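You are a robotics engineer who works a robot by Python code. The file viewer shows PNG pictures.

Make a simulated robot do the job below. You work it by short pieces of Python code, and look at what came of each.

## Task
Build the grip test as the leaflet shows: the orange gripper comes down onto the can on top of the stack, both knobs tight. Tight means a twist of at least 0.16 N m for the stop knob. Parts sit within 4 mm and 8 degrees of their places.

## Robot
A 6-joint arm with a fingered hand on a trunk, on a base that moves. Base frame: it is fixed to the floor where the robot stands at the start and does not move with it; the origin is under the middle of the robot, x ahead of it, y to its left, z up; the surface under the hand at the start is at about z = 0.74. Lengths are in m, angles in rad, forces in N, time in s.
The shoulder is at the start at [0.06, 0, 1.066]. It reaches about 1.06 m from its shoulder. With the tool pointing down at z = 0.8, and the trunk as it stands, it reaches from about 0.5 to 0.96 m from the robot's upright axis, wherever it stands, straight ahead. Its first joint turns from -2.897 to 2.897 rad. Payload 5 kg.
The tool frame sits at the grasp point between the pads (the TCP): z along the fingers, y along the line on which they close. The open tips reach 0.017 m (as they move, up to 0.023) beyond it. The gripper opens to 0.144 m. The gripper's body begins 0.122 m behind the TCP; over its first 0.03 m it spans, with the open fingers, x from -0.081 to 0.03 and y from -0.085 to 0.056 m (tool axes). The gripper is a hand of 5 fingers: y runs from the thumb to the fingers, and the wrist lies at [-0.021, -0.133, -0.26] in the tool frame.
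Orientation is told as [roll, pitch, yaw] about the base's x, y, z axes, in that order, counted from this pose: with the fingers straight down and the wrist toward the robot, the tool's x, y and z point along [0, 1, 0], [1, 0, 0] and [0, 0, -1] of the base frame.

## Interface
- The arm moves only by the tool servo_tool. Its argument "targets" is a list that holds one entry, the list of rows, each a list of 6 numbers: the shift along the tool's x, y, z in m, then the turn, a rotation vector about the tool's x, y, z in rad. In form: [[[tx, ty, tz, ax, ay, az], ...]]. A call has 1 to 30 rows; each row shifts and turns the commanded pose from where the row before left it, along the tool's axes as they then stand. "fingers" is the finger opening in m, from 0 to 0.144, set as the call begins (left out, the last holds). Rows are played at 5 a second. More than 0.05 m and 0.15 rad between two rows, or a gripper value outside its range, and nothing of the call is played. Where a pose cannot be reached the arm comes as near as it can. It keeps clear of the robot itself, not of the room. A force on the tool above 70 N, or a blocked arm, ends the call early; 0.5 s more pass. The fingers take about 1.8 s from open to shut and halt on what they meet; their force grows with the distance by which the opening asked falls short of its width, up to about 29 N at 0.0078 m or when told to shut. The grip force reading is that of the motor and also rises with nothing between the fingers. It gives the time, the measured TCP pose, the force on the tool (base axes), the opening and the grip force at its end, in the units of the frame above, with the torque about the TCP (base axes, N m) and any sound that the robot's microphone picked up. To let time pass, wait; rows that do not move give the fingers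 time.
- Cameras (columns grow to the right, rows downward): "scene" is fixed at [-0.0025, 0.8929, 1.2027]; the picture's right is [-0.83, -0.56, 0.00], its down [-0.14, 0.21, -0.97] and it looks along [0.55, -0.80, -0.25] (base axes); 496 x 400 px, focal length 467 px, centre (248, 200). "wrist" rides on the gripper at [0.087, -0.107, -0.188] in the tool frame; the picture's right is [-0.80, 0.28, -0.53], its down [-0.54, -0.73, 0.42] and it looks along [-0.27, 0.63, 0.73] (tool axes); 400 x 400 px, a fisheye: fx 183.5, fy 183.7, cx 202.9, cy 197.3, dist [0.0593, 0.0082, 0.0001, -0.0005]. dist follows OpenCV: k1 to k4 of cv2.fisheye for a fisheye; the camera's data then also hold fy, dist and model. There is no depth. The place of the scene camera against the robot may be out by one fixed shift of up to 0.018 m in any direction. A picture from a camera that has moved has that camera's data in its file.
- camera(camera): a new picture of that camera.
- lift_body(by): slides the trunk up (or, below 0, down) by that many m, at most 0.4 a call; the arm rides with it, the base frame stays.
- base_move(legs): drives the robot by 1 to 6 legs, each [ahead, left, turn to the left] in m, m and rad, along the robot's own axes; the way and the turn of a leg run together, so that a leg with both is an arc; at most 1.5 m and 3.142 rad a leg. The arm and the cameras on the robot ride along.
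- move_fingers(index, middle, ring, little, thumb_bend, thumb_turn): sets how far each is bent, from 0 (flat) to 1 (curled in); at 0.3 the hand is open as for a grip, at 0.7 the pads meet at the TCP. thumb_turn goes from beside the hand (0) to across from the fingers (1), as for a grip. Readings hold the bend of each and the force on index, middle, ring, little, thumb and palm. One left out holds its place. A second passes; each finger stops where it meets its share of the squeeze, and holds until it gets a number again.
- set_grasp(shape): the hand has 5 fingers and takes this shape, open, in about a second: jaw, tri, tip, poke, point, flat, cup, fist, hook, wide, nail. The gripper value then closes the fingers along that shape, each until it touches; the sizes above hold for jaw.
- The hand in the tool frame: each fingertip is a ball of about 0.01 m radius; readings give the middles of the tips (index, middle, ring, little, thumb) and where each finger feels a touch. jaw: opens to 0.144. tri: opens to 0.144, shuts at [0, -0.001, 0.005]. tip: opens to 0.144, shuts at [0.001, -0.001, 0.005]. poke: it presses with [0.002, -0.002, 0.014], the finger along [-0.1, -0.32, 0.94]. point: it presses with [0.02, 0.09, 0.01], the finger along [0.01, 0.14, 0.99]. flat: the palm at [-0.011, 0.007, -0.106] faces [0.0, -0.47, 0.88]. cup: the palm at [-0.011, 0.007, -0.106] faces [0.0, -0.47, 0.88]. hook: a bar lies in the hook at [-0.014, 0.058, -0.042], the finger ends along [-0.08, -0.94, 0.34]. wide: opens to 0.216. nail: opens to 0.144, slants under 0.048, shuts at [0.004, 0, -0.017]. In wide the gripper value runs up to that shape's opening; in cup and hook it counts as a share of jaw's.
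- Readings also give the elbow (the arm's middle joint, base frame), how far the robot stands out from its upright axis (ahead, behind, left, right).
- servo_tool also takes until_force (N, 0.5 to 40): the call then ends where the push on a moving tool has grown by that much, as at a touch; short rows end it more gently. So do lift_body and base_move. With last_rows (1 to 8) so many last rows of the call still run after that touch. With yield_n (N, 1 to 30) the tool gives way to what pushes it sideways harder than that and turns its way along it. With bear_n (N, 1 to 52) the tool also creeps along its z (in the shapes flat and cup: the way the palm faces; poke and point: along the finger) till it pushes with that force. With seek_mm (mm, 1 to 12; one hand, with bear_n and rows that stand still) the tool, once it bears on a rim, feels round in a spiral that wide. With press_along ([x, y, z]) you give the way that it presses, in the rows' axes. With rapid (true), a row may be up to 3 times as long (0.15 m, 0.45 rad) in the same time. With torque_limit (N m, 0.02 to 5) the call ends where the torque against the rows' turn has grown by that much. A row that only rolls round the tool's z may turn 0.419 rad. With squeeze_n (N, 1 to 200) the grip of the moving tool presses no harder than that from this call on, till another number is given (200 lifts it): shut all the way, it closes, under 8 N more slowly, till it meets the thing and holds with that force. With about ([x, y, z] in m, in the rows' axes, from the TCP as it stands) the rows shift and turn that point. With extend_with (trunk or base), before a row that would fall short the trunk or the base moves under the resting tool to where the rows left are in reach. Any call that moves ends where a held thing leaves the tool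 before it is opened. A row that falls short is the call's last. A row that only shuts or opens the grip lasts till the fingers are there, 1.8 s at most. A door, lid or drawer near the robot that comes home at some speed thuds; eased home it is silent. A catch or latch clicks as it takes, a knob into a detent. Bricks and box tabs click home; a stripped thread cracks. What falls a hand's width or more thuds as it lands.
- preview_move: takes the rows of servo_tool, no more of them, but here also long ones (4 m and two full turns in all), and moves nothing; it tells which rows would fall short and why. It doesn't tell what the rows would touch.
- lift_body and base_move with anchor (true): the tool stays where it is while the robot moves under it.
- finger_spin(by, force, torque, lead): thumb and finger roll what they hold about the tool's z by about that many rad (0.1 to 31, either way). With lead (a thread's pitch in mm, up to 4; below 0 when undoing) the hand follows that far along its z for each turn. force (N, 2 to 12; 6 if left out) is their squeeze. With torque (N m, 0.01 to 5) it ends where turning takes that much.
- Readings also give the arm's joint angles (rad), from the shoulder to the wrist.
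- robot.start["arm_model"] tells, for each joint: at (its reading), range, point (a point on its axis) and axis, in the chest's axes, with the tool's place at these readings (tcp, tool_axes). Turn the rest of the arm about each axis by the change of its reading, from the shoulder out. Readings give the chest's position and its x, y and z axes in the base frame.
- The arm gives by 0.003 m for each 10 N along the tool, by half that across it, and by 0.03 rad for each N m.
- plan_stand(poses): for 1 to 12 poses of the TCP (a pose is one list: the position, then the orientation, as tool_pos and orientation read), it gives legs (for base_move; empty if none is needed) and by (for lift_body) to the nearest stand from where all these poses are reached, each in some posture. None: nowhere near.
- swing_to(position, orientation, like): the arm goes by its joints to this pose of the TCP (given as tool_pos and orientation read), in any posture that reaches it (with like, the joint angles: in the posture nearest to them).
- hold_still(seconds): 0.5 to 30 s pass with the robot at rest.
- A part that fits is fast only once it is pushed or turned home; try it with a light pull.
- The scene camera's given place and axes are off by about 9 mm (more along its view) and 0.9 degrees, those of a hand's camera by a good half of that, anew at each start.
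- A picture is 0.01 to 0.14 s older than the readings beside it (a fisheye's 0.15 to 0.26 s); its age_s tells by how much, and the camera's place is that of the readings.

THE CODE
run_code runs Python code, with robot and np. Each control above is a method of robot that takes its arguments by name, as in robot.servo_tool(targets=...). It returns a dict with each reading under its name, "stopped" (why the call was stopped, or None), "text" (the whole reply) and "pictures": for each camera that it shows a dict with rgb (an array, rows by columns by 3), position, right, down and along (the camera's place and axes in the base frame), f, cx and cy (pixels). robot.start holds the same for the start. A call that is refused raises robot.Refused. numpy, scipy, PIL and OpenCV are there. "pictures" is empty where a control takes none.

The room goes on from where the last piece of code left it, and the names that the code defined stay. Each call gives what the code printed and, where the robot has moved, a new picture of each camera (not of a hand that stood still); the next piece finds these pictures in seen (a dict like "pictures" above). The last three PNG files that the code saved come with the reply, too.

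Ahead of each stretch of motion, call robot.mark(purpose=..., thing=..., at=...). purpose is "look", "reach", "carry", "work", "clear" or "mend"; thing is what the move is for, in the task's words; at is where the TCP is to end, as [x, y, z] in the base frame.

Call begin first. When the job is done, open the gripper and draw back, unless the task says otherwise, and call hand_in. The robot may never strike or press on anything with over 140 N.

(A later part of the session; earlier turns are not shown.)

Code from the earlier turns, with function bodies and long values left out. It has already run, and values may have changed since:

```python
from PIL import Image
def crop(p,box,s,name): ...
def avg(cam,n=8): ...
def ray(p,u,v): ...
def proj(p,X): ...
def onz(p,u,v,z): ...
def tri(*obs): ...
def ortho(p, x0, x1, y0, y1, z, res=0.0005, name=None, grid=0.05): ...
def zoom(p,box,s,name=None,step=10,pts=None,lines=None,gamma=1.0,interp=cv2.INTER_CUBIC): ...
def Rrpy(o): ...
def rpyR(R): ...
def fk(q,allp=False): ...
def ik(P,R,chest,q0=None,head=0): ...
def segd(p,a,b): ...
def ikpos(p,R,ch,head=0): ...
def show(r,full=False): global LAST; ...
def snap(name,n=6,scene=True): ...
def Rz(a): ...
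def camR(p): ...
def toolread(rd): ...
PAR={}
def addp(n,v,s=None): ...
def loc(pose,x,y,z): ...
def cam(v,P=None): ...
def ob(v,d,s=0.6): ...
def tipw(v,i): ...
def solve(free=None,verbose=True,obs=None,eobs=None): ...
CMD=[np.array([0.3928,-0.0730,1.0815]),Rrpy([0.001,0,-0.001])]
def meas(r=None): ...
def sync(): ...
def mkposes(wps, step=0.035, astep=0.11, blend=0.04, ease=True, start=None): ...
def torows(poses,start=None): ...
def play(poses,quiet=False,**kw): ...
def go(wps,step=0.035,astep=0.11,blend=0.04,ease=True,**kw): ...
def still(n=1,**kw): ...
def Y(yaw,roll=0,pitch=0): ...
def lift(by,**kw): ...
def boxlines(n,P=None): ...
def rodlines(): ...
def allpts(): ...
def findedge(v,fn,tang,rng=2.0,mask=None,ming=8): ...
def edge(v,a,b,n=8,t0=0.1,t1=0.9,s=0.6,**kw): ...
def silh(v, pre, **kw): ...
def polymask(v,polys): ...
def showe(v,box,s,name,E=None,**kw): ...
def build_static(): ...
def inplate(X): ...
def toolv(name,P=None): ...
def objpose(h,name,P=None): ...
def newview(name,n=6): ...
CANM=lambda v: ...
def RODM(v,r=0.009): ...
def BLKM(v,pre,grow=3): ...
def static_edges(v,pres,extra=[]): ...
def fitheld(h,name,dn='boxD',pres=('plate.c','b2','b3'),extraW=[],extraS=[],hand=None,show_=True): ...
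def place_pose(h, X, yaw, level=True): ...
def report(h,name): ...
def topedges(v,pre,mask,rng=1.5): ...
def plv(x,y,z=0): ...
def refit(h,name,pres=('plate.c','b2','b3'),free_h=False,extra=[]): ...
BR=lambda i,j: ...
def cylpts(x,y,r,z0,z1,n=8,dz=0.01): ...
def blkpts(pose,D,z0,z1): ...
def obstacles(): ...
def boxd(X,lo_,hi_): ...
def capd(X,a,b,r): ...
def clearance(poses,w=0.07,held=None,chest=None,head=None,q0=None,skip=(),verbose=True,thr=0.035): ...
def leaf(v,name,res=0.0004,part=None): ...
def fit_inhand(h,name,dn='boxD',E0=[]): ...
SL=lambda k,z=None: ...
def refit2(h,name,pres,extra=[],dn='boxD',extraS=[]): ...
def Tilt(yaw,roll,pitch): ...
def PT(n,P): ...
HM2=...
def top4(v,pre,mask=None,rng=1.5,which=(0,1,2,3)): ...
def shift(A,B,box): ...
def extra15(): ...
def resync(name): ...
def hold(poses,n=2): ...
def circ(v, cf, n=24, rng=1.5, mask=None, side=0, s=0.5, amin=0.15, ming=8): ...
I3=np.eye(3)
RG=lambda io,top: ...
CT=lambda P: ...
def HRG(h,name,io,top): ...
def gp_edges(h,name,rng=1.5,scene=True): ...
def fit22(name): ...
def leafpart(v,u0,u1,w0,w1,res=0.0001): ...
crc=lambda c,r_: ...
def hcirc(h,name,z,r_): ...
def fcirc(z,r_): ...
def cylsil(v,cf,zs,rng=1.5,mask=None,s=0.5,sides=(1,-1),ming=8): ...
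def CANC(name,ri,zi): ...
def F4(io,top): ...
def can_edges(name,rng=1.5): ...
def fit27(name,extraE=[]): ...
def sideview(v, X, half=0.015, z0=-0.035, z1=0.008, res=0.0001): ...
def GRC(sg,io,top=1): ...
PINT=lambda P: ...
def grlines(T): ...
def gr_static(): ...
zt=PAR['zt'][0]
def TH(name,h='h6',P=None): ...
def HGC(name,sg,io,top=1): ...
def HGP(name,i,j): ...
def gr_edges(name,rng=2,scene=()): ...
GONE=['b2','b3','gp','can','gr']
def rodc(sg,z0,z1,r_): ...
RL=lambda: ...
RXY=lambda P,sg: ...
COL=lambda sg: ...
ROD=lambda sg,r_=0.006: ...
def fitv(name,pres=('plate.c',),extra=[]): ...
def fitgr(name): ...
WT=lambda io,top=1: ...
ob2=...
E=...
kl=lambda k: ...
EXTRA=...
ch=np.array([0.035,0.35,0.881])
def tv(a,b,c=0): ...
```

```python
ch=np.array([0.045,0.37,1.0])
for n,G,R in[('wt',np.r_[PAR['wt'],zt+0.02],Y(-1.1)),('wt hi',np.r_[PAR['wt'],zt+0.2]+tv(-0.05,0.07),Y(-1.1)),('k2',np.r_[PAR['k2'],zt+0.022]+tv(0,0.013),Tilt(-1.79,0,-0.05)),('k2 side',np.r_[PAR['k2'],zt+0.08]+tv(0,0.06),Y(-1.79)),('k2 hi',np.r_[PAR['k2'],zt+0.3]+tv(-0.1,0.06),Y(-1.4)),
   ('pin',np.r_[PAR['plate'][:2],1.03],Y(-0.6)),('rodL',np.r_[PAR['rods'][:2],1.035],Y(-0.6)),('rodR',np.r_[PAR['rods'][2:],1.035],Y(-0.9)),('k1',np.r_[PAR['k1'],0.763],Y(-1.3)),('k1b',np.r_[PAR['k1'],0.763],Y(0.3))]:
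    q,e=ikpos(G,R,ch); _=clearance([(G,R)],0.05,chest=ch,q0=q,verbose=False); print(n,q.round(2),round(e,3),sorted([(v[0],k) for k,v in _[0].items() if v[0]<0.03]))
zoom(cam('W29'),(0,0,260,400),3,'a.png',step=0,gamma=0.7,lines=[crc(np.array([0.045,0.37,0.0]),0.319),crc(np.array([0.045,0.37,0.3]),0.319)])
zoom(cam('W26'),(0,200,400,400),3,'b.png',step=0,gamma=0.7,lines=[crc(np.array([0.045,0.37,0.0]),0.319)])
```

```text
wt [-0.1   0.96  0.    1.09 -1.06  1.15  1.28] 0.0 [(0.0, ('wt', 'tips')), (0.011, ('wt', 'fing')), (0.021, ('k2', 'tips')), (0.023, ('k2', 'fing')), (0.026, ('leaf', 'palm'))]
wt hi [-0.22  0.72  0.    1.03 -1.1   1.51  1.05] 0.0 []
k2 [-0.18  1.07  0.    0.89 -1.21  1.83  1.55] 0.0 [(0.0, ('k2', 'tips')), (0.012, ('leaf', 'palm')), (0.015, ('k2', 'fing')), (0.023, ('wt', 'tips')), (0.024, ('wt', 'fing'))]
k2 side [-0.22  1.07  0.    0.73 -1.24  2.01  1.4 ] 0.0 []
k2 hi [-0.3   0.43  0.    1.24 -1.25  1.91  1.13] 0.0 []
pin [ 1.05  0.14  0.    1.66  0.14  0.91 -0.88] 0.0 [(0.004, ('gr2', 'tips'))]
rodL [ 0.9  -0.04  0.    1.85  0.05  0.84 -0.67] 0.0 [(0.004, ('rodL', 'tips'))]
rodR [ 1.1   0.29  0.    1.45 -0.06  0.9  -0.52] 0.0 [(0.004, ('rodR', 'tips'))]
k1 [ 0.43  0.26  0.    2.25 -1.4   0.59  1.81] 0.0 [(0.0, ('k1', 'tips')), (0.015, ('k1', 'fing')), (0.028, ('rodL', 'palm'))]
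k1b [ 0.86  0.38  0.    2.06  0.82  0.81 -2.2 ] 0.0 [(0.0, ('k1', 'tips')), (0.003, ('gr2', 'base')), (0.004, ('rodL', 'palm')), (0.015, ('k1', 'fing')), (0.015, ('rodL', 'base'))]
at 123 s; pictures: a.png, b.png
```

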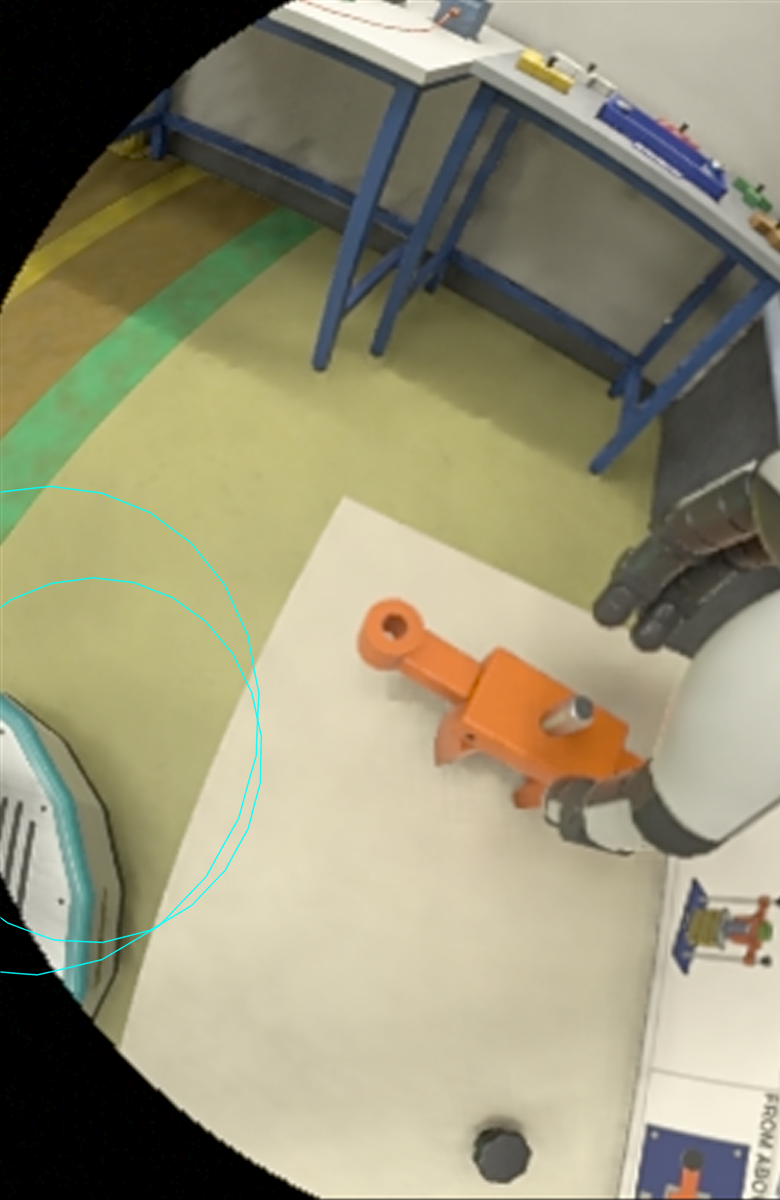

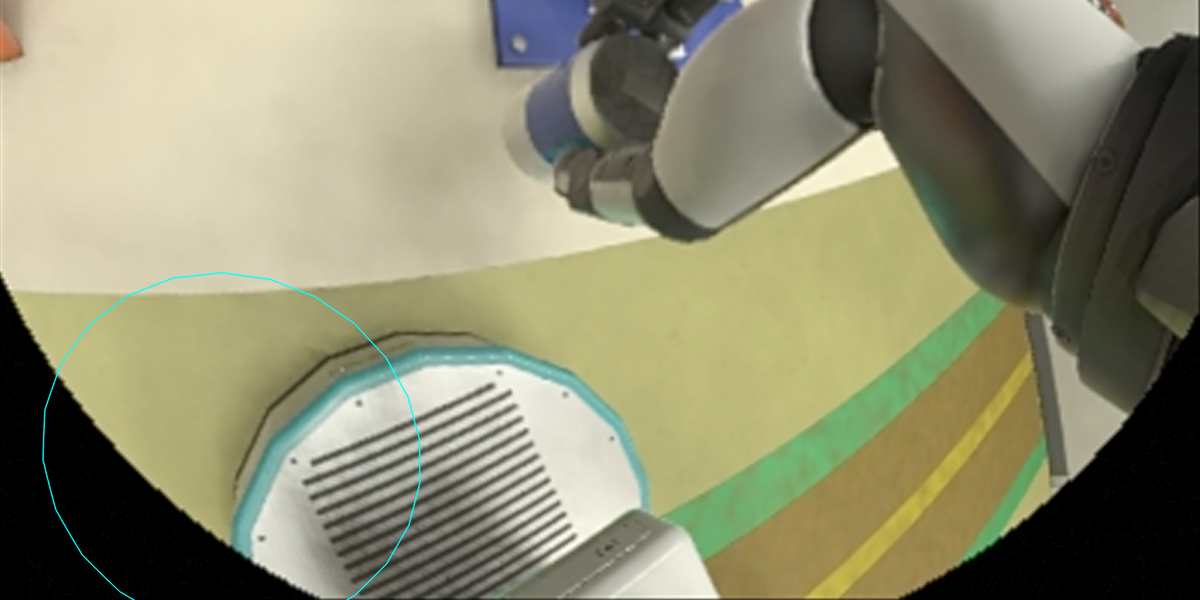

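```python
robot.mark(purpose='clear',thing='orange gripper',at=(CMD[0]+[0,0,0.12]).tolist())
r=still(1,fingers=0.076)
r=lift(0.12)
robot.mark(purpose='reach',thing='green weight',at=np.r_[PAR['wt'],zt+0.02].tolist())
r=robot.base_move(legs=[[0.184,0.271,0]]); show(r); print(r['robot x, y, heading'],r['stands out']); sync()
newview('33')
zoom(cam('S33'),(280,130,365,275),8,'b.png',step=0)
zoom(cam('W33'),(0,0,400,400),3,'a.png',step=0,pts=[np.r_[PAR['wt'],zt+0.024],PT('k2',PAR),PT('k1',PAR),PAR['lBL'],PAR['lTL']])
```

```text
t 124.9 pos [0.4761, -0.1198, 0.9693] ori [0.0, 0.002, -0.214] F [0.0, 0.6, 0.0] T [-0.02, 0.01, 0.03] w 0.0757 gf 0.0 stopped None
   q [0.461, 0.054, 0.0, 1.614, -0.07, 0.995, -0.595] chest [-0.1384, 0.099, 0.881] ff [0.1, 0.1, 0.0, 0.0, 0.0, 0.0]
   err mm [-0.4  0.7  0.7] rot [ 0.002 -0.    -0.   ] rows 1
   >> ['mean force: [0.5, -0.93, -0.63]', "joints allow a turn about the tool's z of: [2.094, -1.571]"]
t 126.9 pos [0.4783, -0.119, 1.0885] ori [-0.002, 0.002, -0.214] F [0.1, -0.2, 0.1] T [0.02, 0.01, 0.02] w 0.0757 gf 0.1 stopped None
   q [0.461, 0.056, 0.0, 1.611, -0.07, 0.997, -0.593] chest [-0.1378, 0.0994, 0.9996] ff [0.1, 0.1, 0.0, 0.0, 0.0, 0.0]
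   err mm [ 1.8  1.5 -0.1]
t 129.2 pos [0.6603, 0.1457, 1.0882] ori [-0.001, 0.002, -0.221] F [-0.1, -0.1, 0.1] T [-0.02, 0.0, -0.04] w 0.0757 gf 0.2 stopped None
   q [0.461, 0.056, 0.0, 1.613, -0.07, 0.997, -0.595] chest [0.0474, 0.3675, 0.9983] ff [0.0, 0.0, 0.1, 0.0, 0.0, 0.1]
[0.0416, 0.3718, -0.007] [0.71, 0.319, 0.319, 0.319]
wrist noise 2.8842818203779967
scene noise 0.4086416330645161
at 129 s; pictures: scene, wrist, b.png, a.png
```

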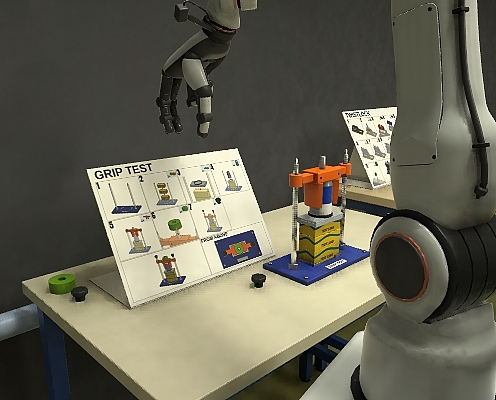

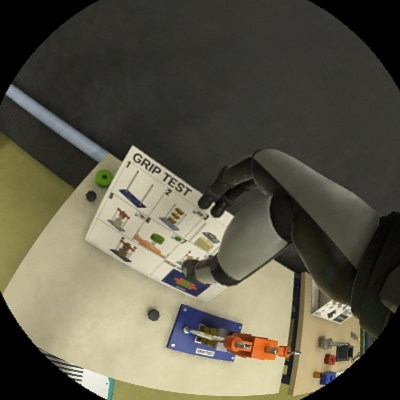

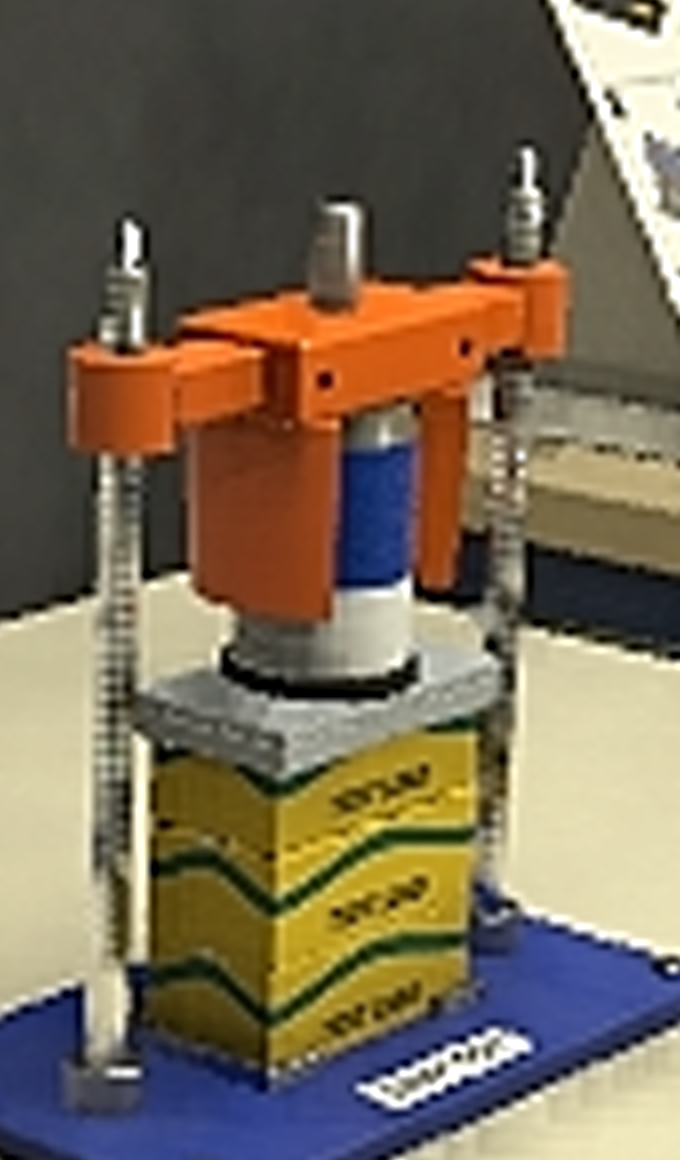

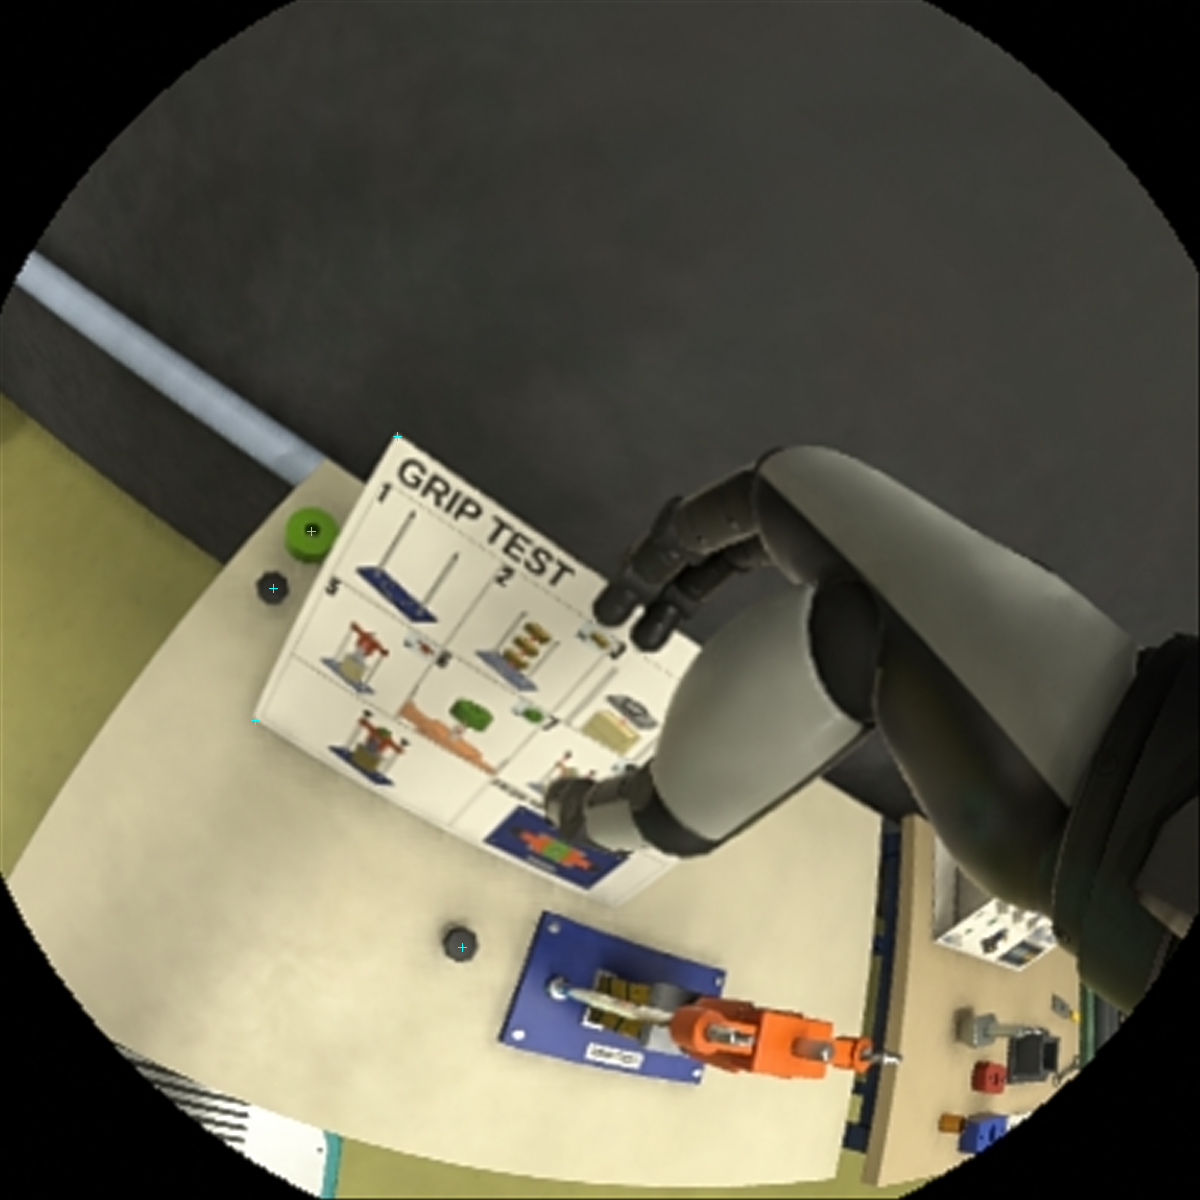

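```python
print('wall',[tv(1,0)@onz(cam('W33'),u,v,0) for u,v in((10,140),(60,176))])
Rw=Y(-1.12); Gw=np.r_[PAR['wt'],zt+0.0195]
wps=[(tv(0.63,0.56,1.03),Y(-0.75)),(tv(0.75,0.575,0.87),Rw),(Gw+tv(0,0.008,0.04),Rw)]
poses=mkposes(wps,step=0.036,blend=0.04); print(len(poses))
bb,qs=clearance(poses,0.076,thr=0.045)
```

```text
wall [np.float64(0.9868469069169405), np.float64(1.0047079915179167)]
19
clear: [((0.007, 16), ('leaf', 'palm')), ((0.019, 18), ('wt', 'tips')), ((0.035, 18), ('k2', 'tips'))]
q min [-0.23  0.02  0.    1.05 -1.07  0.92 -0.48  0.  ] max [ 0.413  0.915  0.     1.699 -0.126  1.365  1.219  0.   ] max dq [0.09 0.1  0.   0.09 0.12 0.07 0.21 0.  ]
at 129 s; pictures: none, as the robot has not moved
```

```python
wps=[(tv(0.63,0.57,1.02),Y(-0.75)),(tv(0.765,0.59,0.83),Rw),(Gw+tv(0,0.012,0.036),Rw)]
poses=mkposes(wps,step=0.036,blend=0.035); print(len(poses))
bb,qs=clearance(poses,0.076,thr=0.045)
r=play(hold(poses,2),fingers=0.078)
newview('34')
for it in range(3):
    m=polymask('W34',[HM2])
    E34=circ('W34',WT(1),n=16,rng=2.5)+circ('W34',WT(0),n=32,side=1,rng=2.5,mask=m)+circ('W34',WT(0,0),n=32,side=-1,rng=2.5,mask=m,amin=0.3)
    E=E34+circ('S0',WT(1),n=10,rng=1.2)+circ('S0',WT(0),n=24,rng=1.5)+circ('S0',WT(0,0),n=24,side=-1,amin=0.3,mask=polymask('S0',[[(69,283),(90,283),(90,305),(69,305)]]))
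    solve(free=['wt','wtD'],obs=[],eobs=E,verbose=it==2)
showe('W34',(130,170,290,330),6,'a.png',E,lines=kl('k2'))
zoom(cam('S34'),(0,100,180,320),5,'b.png',step=0)
```

```text
20
clear: [((0.015, 19), ('wt', 'tips')), ((0.019, 19), ('leaf', 'palm')), ((0.035, 19), ('k2', 'tips'))]
q min [-0.25  0.02  0.    1.01 -1.07  0.91 -0.48  0.  ] max [ 0.414  0.924  0.     1.707 -0.123  1.357  1.225  0.   ] max dq [0.08 0.1  0.   0.11 0.12 0.07 0.2  0.  ]
t 133.7 pos [0.8794, 0.3449, 0.7984] ori [-0.002, 0.004, -1.119] F [0.6, 0.3, 0.0] T [0.01, -0.02, -0.01] w 0.0769 gf 0.1 stopped None
   q [-0.131, 0.927, 0.0, 1.037, -1.052, 1.251, 1.215] chest [0.0472, 0.3686, 0.9993] ff [0.0, 0.0, 0.1, 0.1, 0.0, 0.0]
   err mm [1.9 2.2 1.9] rot [0.003 0.004 0.001] rows 22
   >> ['mean force: [-0.28, -0.57, -0.58]', "joints allow a turn about the tool's z of: [0.349, -0.873]"]
wrist noise 2.878399844440444
scene noise 0.4069228830645161
rms 0.42501217887296244 78
wt [0.8772 0.3296] +- [0.0002 0.0002]
wtD [0.0279 0.0081 0.023 ] +- [0.0002 0.0002 0.0003]
at 134 s; pictures: scene, wrist, a.png, b.png
```

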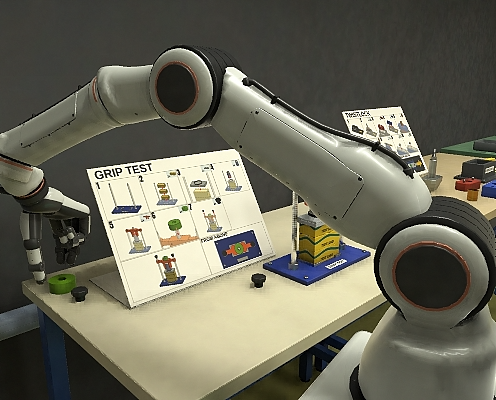

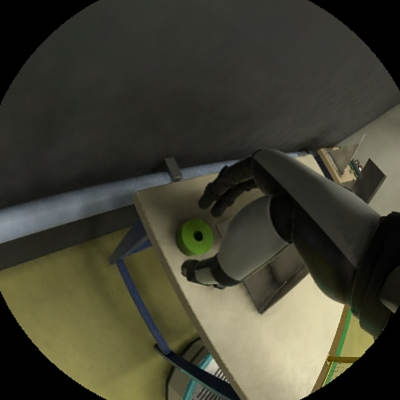

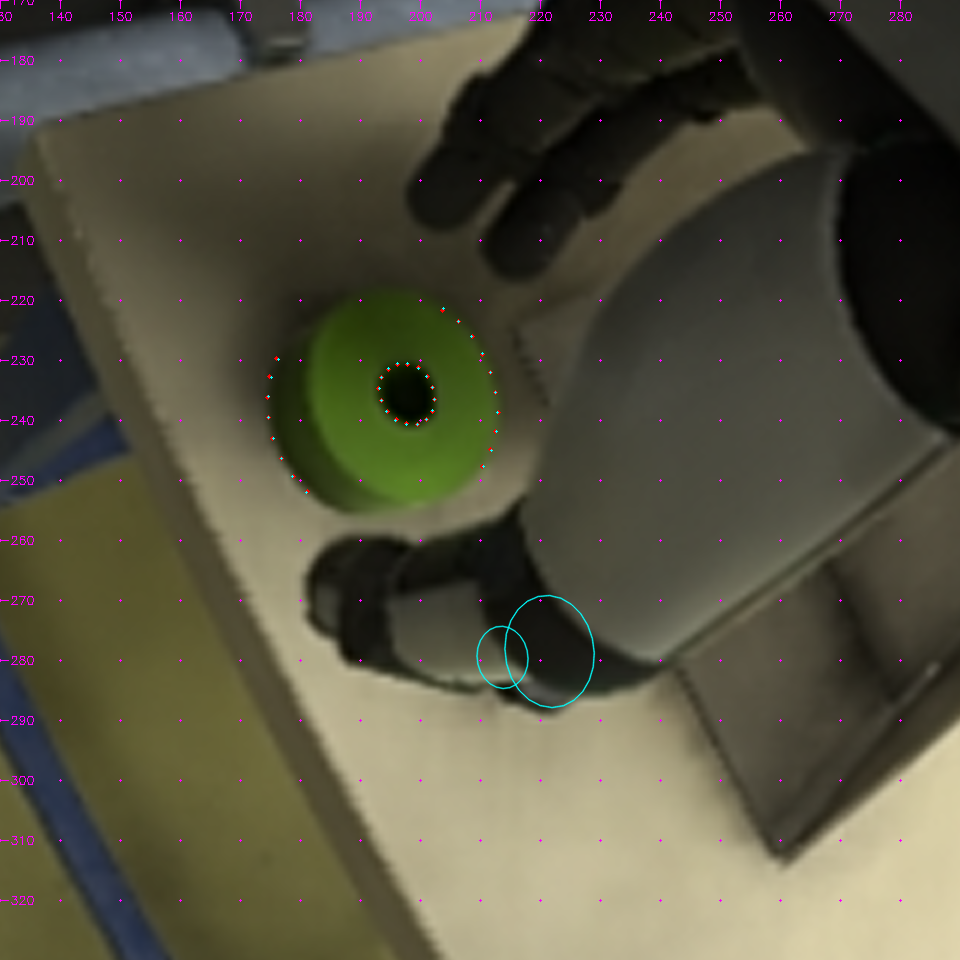

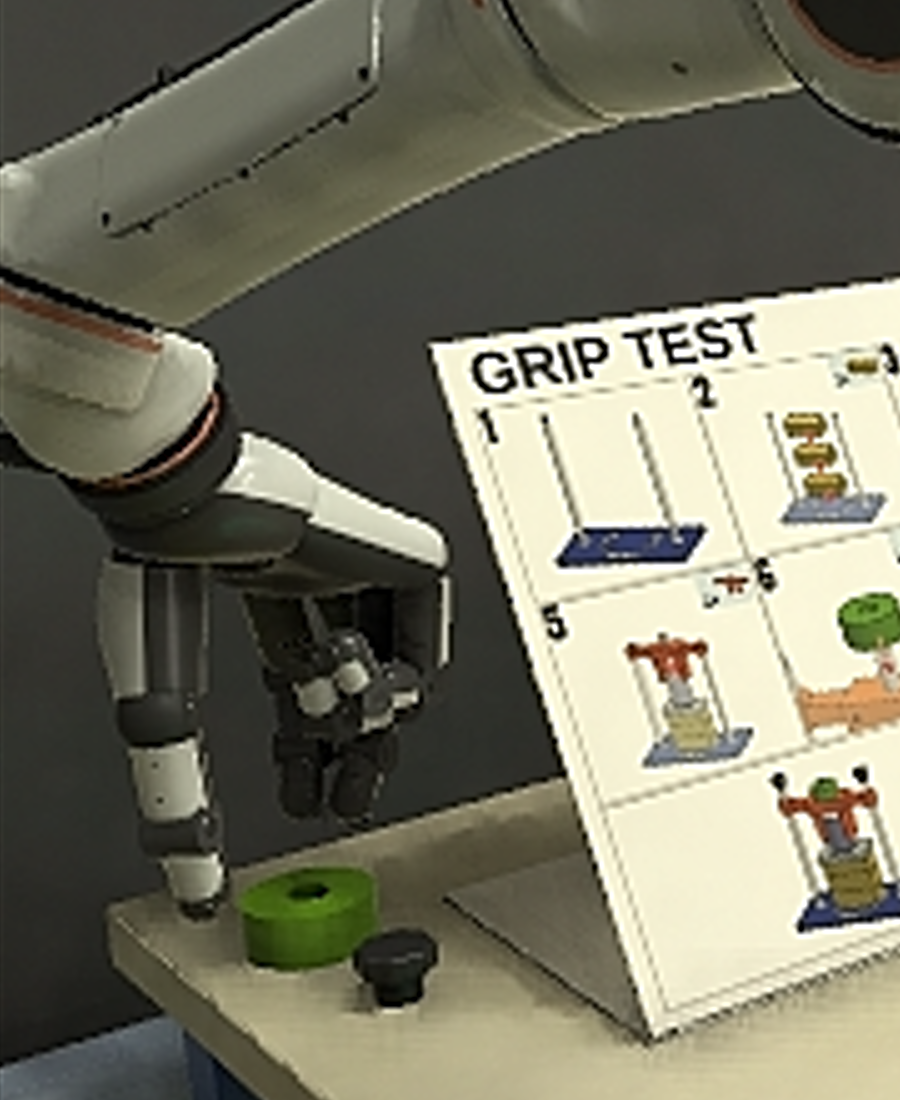

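```python
c=cam('W34')
zoom(c,(100,100,340,340),4,'a.png',step=20,lines=[crc(np.r_[PAR['wt'],zt+PAR['wtD'][2]],PAR['wtD'][0]),crc(np.r_[PAR['wt'],zt+PAR['wtD'][2]],PAR['wtD'][1])])
print(PAR['wtD'],PAR['kD'],PAR['kH'])
```

```text
[0.02791496 0.00807967 0.02299983] [0.0145 0.0085 0.012 ] [0.02106241]
at 134 s; pictures: a.png
```

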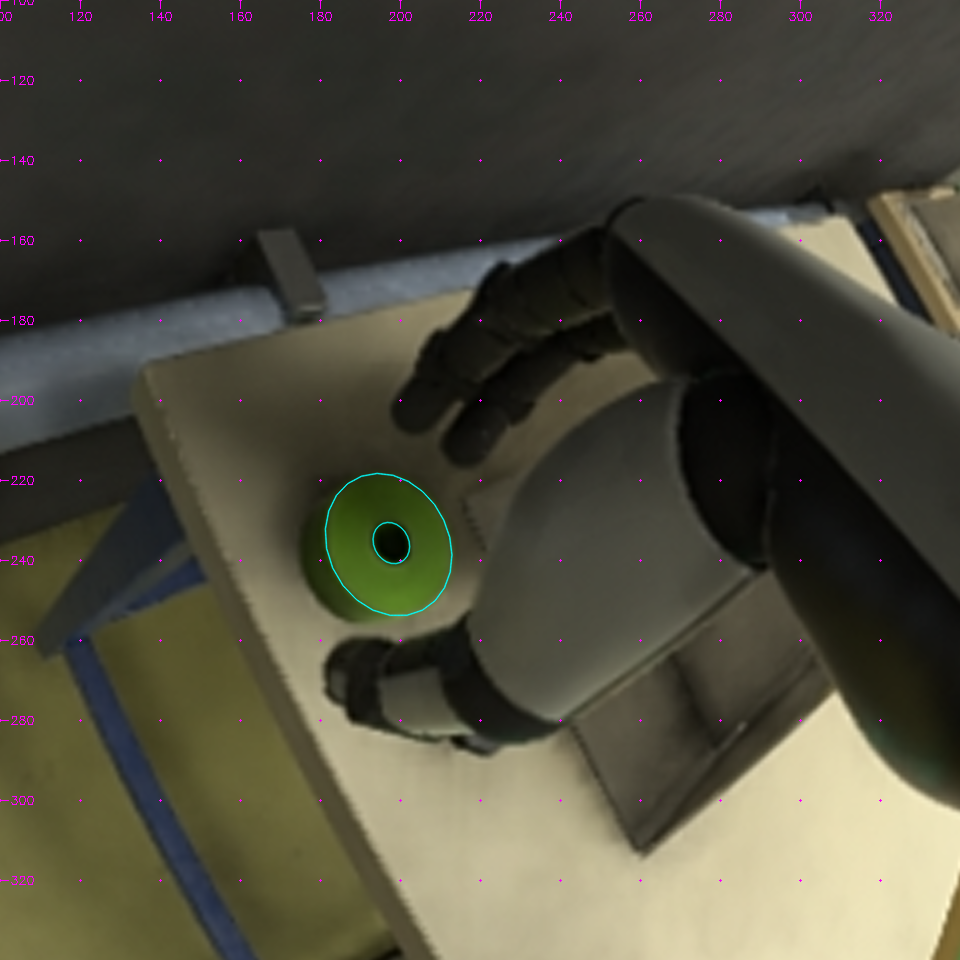

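```python
resync('34')
print(LAST['text'])
Rw=Y(-1.12)
Pg=np.r_[PAR['wt'],zt+0.0195]
ft=np.array(LAST['fingertips']); P,R=meas()
print(((ft-P)@R).round(4) if np.abs(ft).max()>0.3 else ft)
ps=mkposes([(Pg+[0,0.001,0.018],Rw),(Pg,Rw)],step=0.014,blend=0.01)
print(len(ps)); clearance(ps,0.078,skip=('wt',))
print(GONE,list(EXTRA))
```

```text
t: 133.7
tool_pos: [0.8794, 0.3449, 0.7984]
orientation: [-0.002, 0.004, -1.119]
ft_force: [0.6, 0.3, 0.0]
mean force: [-0.28, -0.57, -0.58]
ft_torque: [0.01, -0.02, -0.01]
width: 0.0769
gripper_force: 0.1
shape: tri
bend: [0.48, 0.49, 0.95, 0.96, 0.49, 1.0]
finger forces: [0.0, 0.0, 0.1, 0.1, 0.0, 0.0]
fingertips: [[0.012, 0.0493, 0.0056], [-0.012, 0.0488, 0.0059], [-0.0348, -0.0099, -0.0799], [-0.0511, -0.0115, -0.0883], [0.0001, -0.0499, 0.0048]]
joint angles: [-0.131, 0.927, 0.0, 1.037, -1.052, 1.251, 1.215]
elbow: [0.408, 0.4019, 1.1823]
joints allow a turn about the tool's z of: [0.349, -0.873]
trunk travel left (down, up): [-0.409, 0.181]
robot x, y, heading: [0.0416, 0.3718, -0.007]
stands out: [0.894, 0.319, 0.319, 0.319]
chest position: [0.0472, 0.3686, 0.9993]
chest axes: [[1.0, -0.0074, -0.0018], [0.0074, 1.0, -0.0006], [0.0018, 0.0006, 1.0]]
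[[ 0.012   0.0493  0.0056]
 [-0.012   0.0488  0.0059]
 [-0.0348 -0.0099 -0.0799]
 [-0.0511 -0.0115 -0.0883]
 [ 0.0001 -0.0499  0.0048]]
4
clear: [((0.021, 0), ('leaf', 'palm')), ((0.024, 3), ('k2', 'tips')), ((0.025, 3), ('k2', 'fing'))]
q min [-0.12  0.93  0.    1.05 -1.06  1.17  1.23  0.  ] max [-0.111  0.963  0.     1.073 -1.056  1.23   1.282  0.   ] max dq [0.01 0.01 0.   0.02 0.   0.03 0.02 0.  ]
['b2', 'b3', 'gp', 'can', 'gr'] ['can2', 'gr2', 'k2', 'wt']
at 134 s; pictures: none, as the robot has not moved
```

```python
robot.mark(purpose='reach',thing='green weight',at=[float(x) for x in Pg])
r=play(ps,until_force=8)
if not r['stopped']:
    r=still(5,fingers=0.0)
    print(r['text'])
    newview('35')
    zoom(cam('W35'),(130,150,290,310),6,'a.png',step=20,lines=[crc(np.r_[PAR['wt'],zt+PAR['wtD'][2]],PAR['wtD'][0]),crc(np.r_[PAR['wt'],zt+PAR['wtD'][2]],PAR['wtD'][1])])
```

```text
t 135.8 pos [0.8764, 0.3299, 0.7607] ori [-0.002, 0.001, -1.12] F [-0.3, 0.2, 0.5] T [0.02, 0.03, 0.05] w 0.0769 gf 0.0 stopped None
   q [-0.113, 0.956, 0.0, 1.082, -1.058, 1.173, 1.285] chest [0.0472, 0.3685, 0.9993] ff [0.1, 0.0, 0.0, 0.0, 0.0, 0.0]
   err mm [-0.8  0.3  0.2] rot [0.    0.002 0.   ] rows 4
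   >> ["joints allow a turn about the tool's z of: [0.524, -0.873]"]
t 138.1 pos [0.8765, 0.3298, 0.7607] ori [-0.002, 0.001, -1.12] F [-0.6, -0.5, -0.3] T [-0.05, -0.04, -0.02] w 0.0439 gf 26.6 stopped None
   q [-0.113, 0.956, 0.0, 1.082, -1.059, 1.173, 1.286] chest [0.0472, 0.3685, 0.9993] ff [12.9, 13.0, 0.1, 0.0, 24.8, 0.0]
   err mm [-0.7  0.2  0.2] rot [0.    0.002 0.   ] rows 5
   >> ['mean force: [0.2, -0.26, 0.13]', 'touch: [[0.0109, 0.0258, 0.0058], [-0.0098, 0.0253, 0.0059], -, -, [-0.0012, -0.0282, 0.0044]]', "joints allow a turn about the tool's z of: [0.524, -0.873]"]
t: 138.1
tool_pos: [0.8765, 0.3298, 0.7607]
orientation: [-0.002, 0.001, -1.12]
ft_force: [-0.6, -0.5, -0.3]
mean force: [0.2, -0.26, 0.13]
ft_torque: [-0.05, -0.04, -0.02]
width: 0.0439
gripper_force: 26.6
shape: tri
bend: [0.58, 0.58, 1.0, 1.0, 0.56, 1.0]
finger forces: [12.9, 13.0, 0.1, 0.0, 24.8, 0.0]
fingertips: [[0.0125, 0.0313, 0.0056], [-0.0123, 0.032, 0.006], [-0.0351, -0.0093, -0.0912], [-0.0509, -0.0088, -0.0981], [-0.0002, -0.0365, 0.0039]]
touch: [[0.0109, 0.0258, 0.0058], [-0.0098, 0.0253, 0.0059], -, -, [-0.0012, -0.0282, 0.0044]]
joint angles: [-0.113, 0.956, 0.0, 1.082, -1.059, 1.173, 1.286]
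elbow: [0.4146, 0.3999, 1.1731]
joints allow a turn about the tool's z of: [0.524, -0.873]
trunk travel left (down, up): [-0.409, 0.181]
robot x, y, heading: [0.0417, 0.3718, -0.007]
stands out: [0.887, 0.319, 0.319, 0.319]
chest position: [0.0472, 0.3685, 0.9993]
chest axes: [[1.0, -0.0075, -0.0019], [0.0075, 1.0, -0.0005], [0.0019, 0.0005, 1.0]]
wrist noise 3.9669911400288798
scene noise 0.4065868615591398
at 138 s; pictures: scene, wrist, a.png
```

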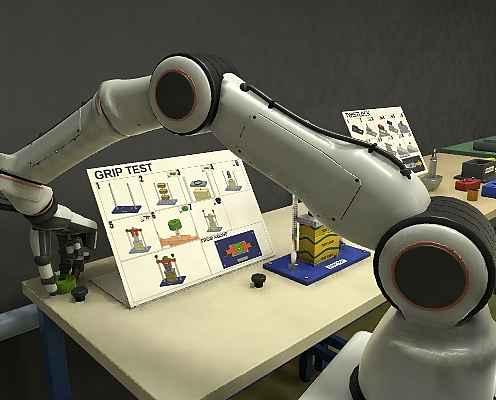

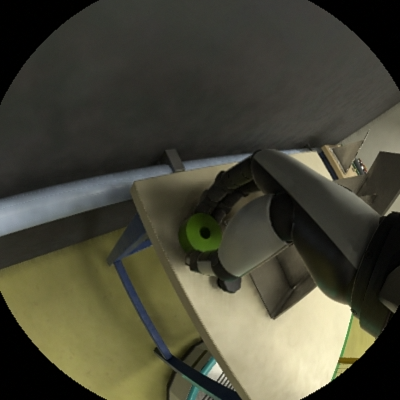

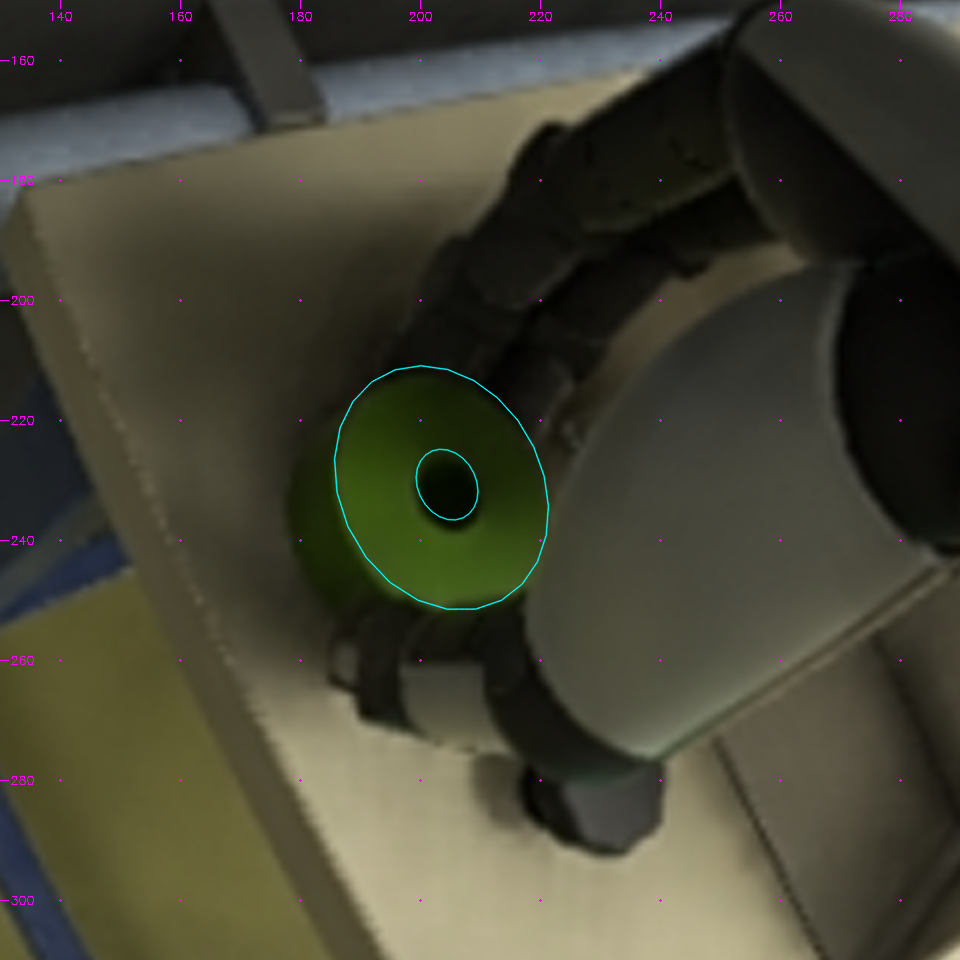

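```python
k2l=lambda:[crc(np.r_[PAR['k2'],zt+0.021],0.0155),crc(np.r_[PAR['k2'],zt+0.012],0.0155),crc(np.r_[PAR['k2'],zt],0.0085)]
a=zoom(cam('W35'),(205,260,255,310),10,None,step=10,gamma=0.6)
b=zoom(cam('W35'),(205,260,255,310),10,None,step=10,gamma=0.6,lines=k2l())
Image.fromarray(np.hstack([a,b])).save('a.png')
a=zoom(cam('S35'),(50,265,100,315),10,None,step=10,gamma=0.7)
b=zoom(cam('S35'),(50,265,100,315),10,None,step=10,gamma=0.7,lines=k2l())
Image.fromarray(np.hstack([a,b])).save('b.png')
zoom(cam('S35'),(85,150,285,310),5,'c.png',step=0)
```

```text
at 138 s; pictures: a.png, b.png, c.png
```

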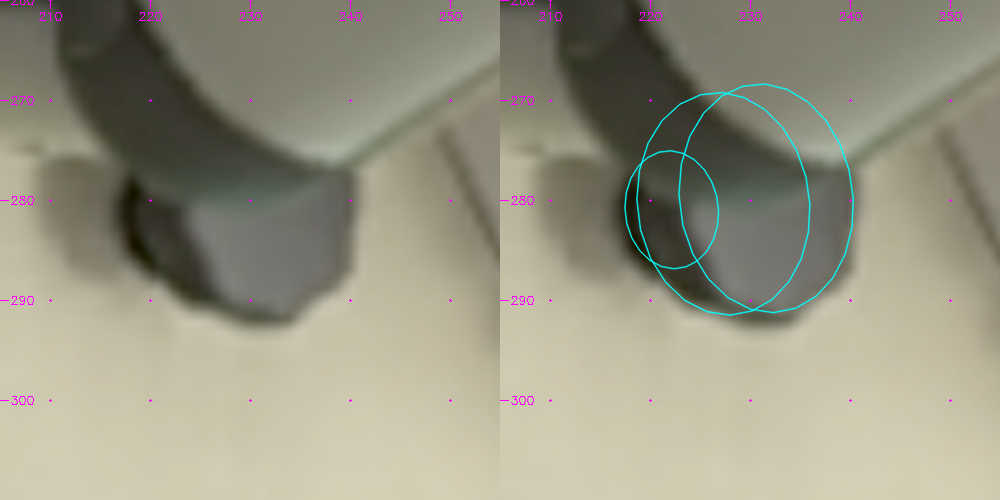

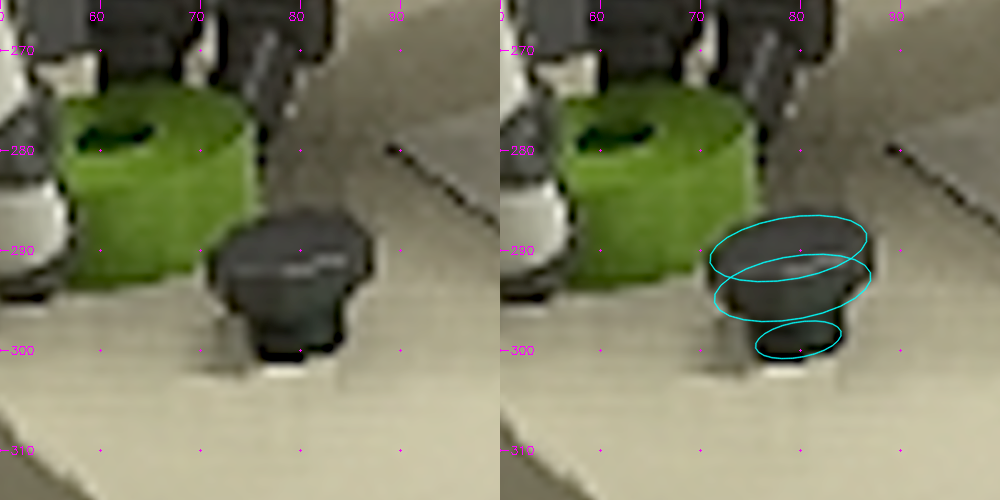

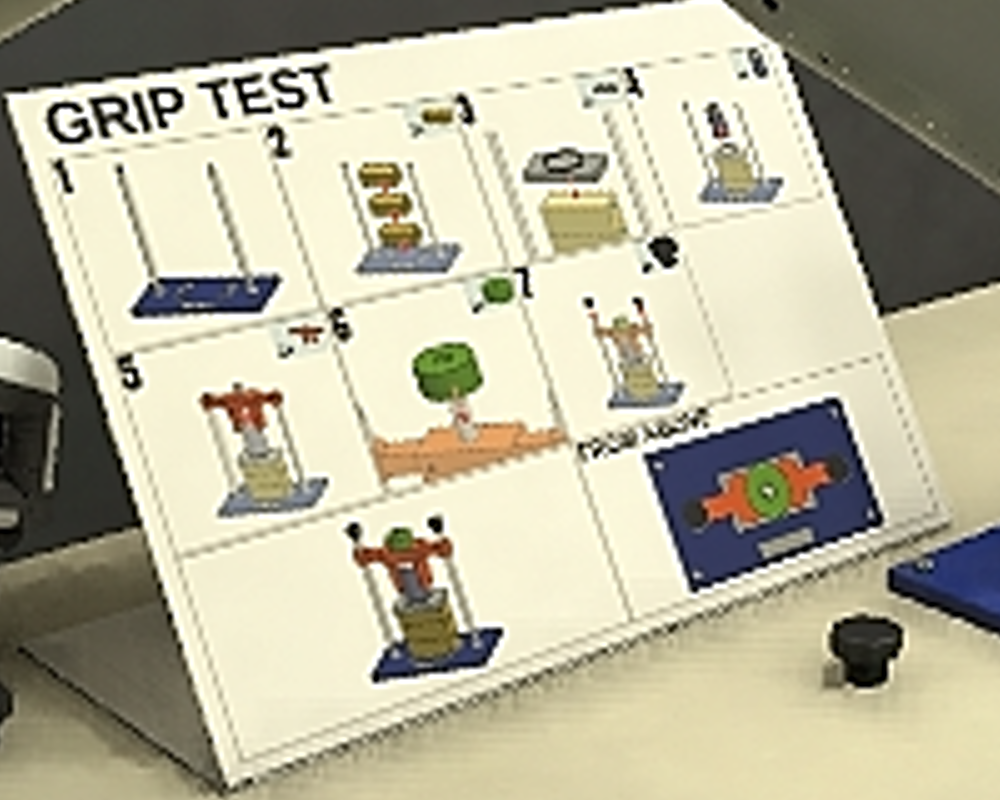

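```python
pin=np.r_[np.array(PAR['rods']).reshape(2,2).mean(0)] if len(PAR['rods'])==4 else None
print(PAR['rods'],pin)
EXTRA.pop('wt',None)
print({k:(v.min(0).round(3),v.max(0).round(3)) for k,v in EXTRA.items()})
pin=np.array([0.4743,-0.1197])
Rp=Y(-0.6)
print('here in table frame',(Rz(0.218)@CMD[0]).round(3),'pin',(Rz(0.218)@np.r_[pin,0]).round(3))
wps=[(CMD[0]+[0,0.003,0.03],Rw),(tv(0.765,0.565,0.85),Rw),(tv(0.65,0.55,1.03),Y(-1.05)),(tv(0.54,0.30,1.085),Y(-0.8)),(np.r_[pin,1.075]+plv(0,0.06),Rp),(np.r_[pin,1.045],Rp)]
ps=mkposes(wps,step=0.042,blend=0.05)
print(len(ps))
held=[([-0.028,-0.03,-0.004],[0.028,0.028,0.02])]
_=clearance(ps,0.05,held=held)
```

```text
[ 0.49440392 -0.02736038  0.45346974 -0.21187571] [ 0.47393683 -0.11961805]
{'can2': (array([ 0.448, -0.145,  0.865]), array([ 0.5  , -0.093,  0.952])), 'gr2': (array([ 0.436, -0.229,  0.9  ]), array([ 0.513, -0.01 ,  1.01 ])), 'k2': (array([0.786, 0.325, 0.741]), array([0.818, 0.357, 0.763]))}
here in table frame [0.785 0.511 0.76 ] pin [ 0.489 -0.014  0.   ]
26
clear: [((0.005, 2), ('leaf', 'palm')), ((0.015, 25), ('gr2', 'held')), ((0.019, 25), ('gr2', 'tips')), ((0.022, 0), ('k2', 'held')), ((0.025, 0), ('k2', 'tips')), ((0.032, 23), ('rodL', 'held'))]
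q min [-0.23 -0.17  0.    1.05 -1.08  0.92 -0.88  0.  ] max [1.045 0.936 0.    1.869 0.115 1.469 1.248 0.   ] max dq [0.11 0.09 0.   0.09 0.11 0.07 0.18 0.  ]
at 138 s; pictures: none, as the robot has not moved
```

```python
for w1,w2,w3 in [((0.785,0.535,0.785),(0.765,0.595,0.84),(0.63,0.57,1.03)),((0.783,0.545,0.79),(0.75,0.60,0.85),(0.62,0.56,1.04))]:
    wps=[(CMD[0]+tv(0,0.002,0.008),Rw),(tv(*w1),Rw),(tv(*w2),Rw),(tv(*w3),Y(-1.05)),(tv(0.54,0.30,1.085),Y(-0.8)),(np.r_[pin,1.075]+plv(0,0.06),Rp),(np.r_[pin,1.047],Rp)]
    ps=mkposes(wps,step=0.042,blend=0.035)
    print(len(ps))
    _=clearance(ps,0.05,held=held)
    print([(Rz(0.218)@p[0]).round(3).tolist() for p in ps[:5]])
```

```text
27
clear: [((0.017, 26), ('gr2', 'held')), ((0.021, 26), ('gr2', 'tips')), ((0.029, 0), ('k2', 'held')), ((0.029, 0), ('leaf', 'palm')), ((0.032, 0), ('k2', 'tips')), ((0.034, 24), ('rodL', 'held'))]
q min [-0.28 -0.17  0.    0.98 -1.1   0.92 -0.88  0.  ] max [1.045 0.957 0.    1.869 0.112 1.505 1.253 0.   ] max dq [0.11 0.1  0.   0.09 0.11 0.08 0.18 0.  ]
[[0.785, 0.525, 0.777], [0.779, 0.552, 0.801], [0.77, 0.578, 0.826], [0.755, 0.59, 0.853], [0.735, 0.589, 0.883]]
27
clear: [((0.017, 26), ('gr2', 'held')), ((0.021, 26), ('gr2', 'tips')), ((0.029, 0), ('k2', 'held')), ((0.029, 1), ('leaf', 'palm')), ((0.032, 0), ('k2', 'tips')), ((0.034, 24), ('rodL', 'held'))]
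q min [-0.27 -0.17  0.    1.02 -1.1   0.92 -0.88  0.  ] max [1.045 0.957 0.    1.869 0.112 1.515 1.255 0.   ] max dq [0.11 0.1  0.   0.09 0.11 0.07 0.18 0.  ]
[[0.784, 0.526, 0.776], [0.777, 0.553, 0.8], [0.764, 0.577, 0.825], [0.748, 0.592, 0.852], [0.729, 0.594, 0.881]]
at 138 s; pictures: none, as the robot has not moved
```

```python
wps=[(CMD[0]+tv(0,0.002,0.008),Rw),(tv(0.785,0.535,0.785),Rw),(tv(0.765,0.595,0.84),Rw),(tv(0.63,0.57,1.03),Y(-1.05)),(tv(0.54,0.30,1.085),Y(-0.8)),(np.r_[pin,1.075]+plv(0,0.06),Rp),(np.r_[pin,1.045]+Rp@np.array([0,0.001,0]),Rp)]
ps=[(CMD[0]+tv(0,0.001,0.006),Rw)]+mkposes(wps,step=0.042,blend=0.035)
ps=hold(ps,30-len(ps))
robot.mark(purpose='carry',thing='green weight onto the pin of the orange gripper',at=[float(pin[0]),float(pin[1]),0.998])
r=play(ps)
newview('36')
zoom(cam('W36'),(130,170,290,330),6,'a.png',step=20,gamma=0.8)
```

```text
t 145.0 pos [0.4758, -0.1207, 1.0448] ori [0.001, 0.001, -0.599] F [0.5, 0.0, -3.3] T [-0.04, -0.02, -0.02] w 0.0436 gf 25.4 stopped None
   q [1.044, 0.129, 0.0, 1.637, 0.119, 0.951, -0.883] chest [0.0471, 0.3655, 0.9996] ff [13.2, 13.0, 0.1, 0.0, 24.8, 0.1]
   err mm [ 0.7 -0.4 -0.2] rot [0.001 0.    0.001] rows 30
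   >> ['mean force: [-0.27, 0.14, -4.15]', 'touch: [[0.0101, 0.0248, 0.0052], [-0.0105, 0.0251, 0.0059], -, -, [-0.0007, -0.028, 0.004]]', "joints allow a turn about the tool's z of: [2.443, -1.571]"]
wrist noise 4.130439015894369
scene noise 0.4073202284946237
at 145 s; pictures: scene, wrist, a.png
```

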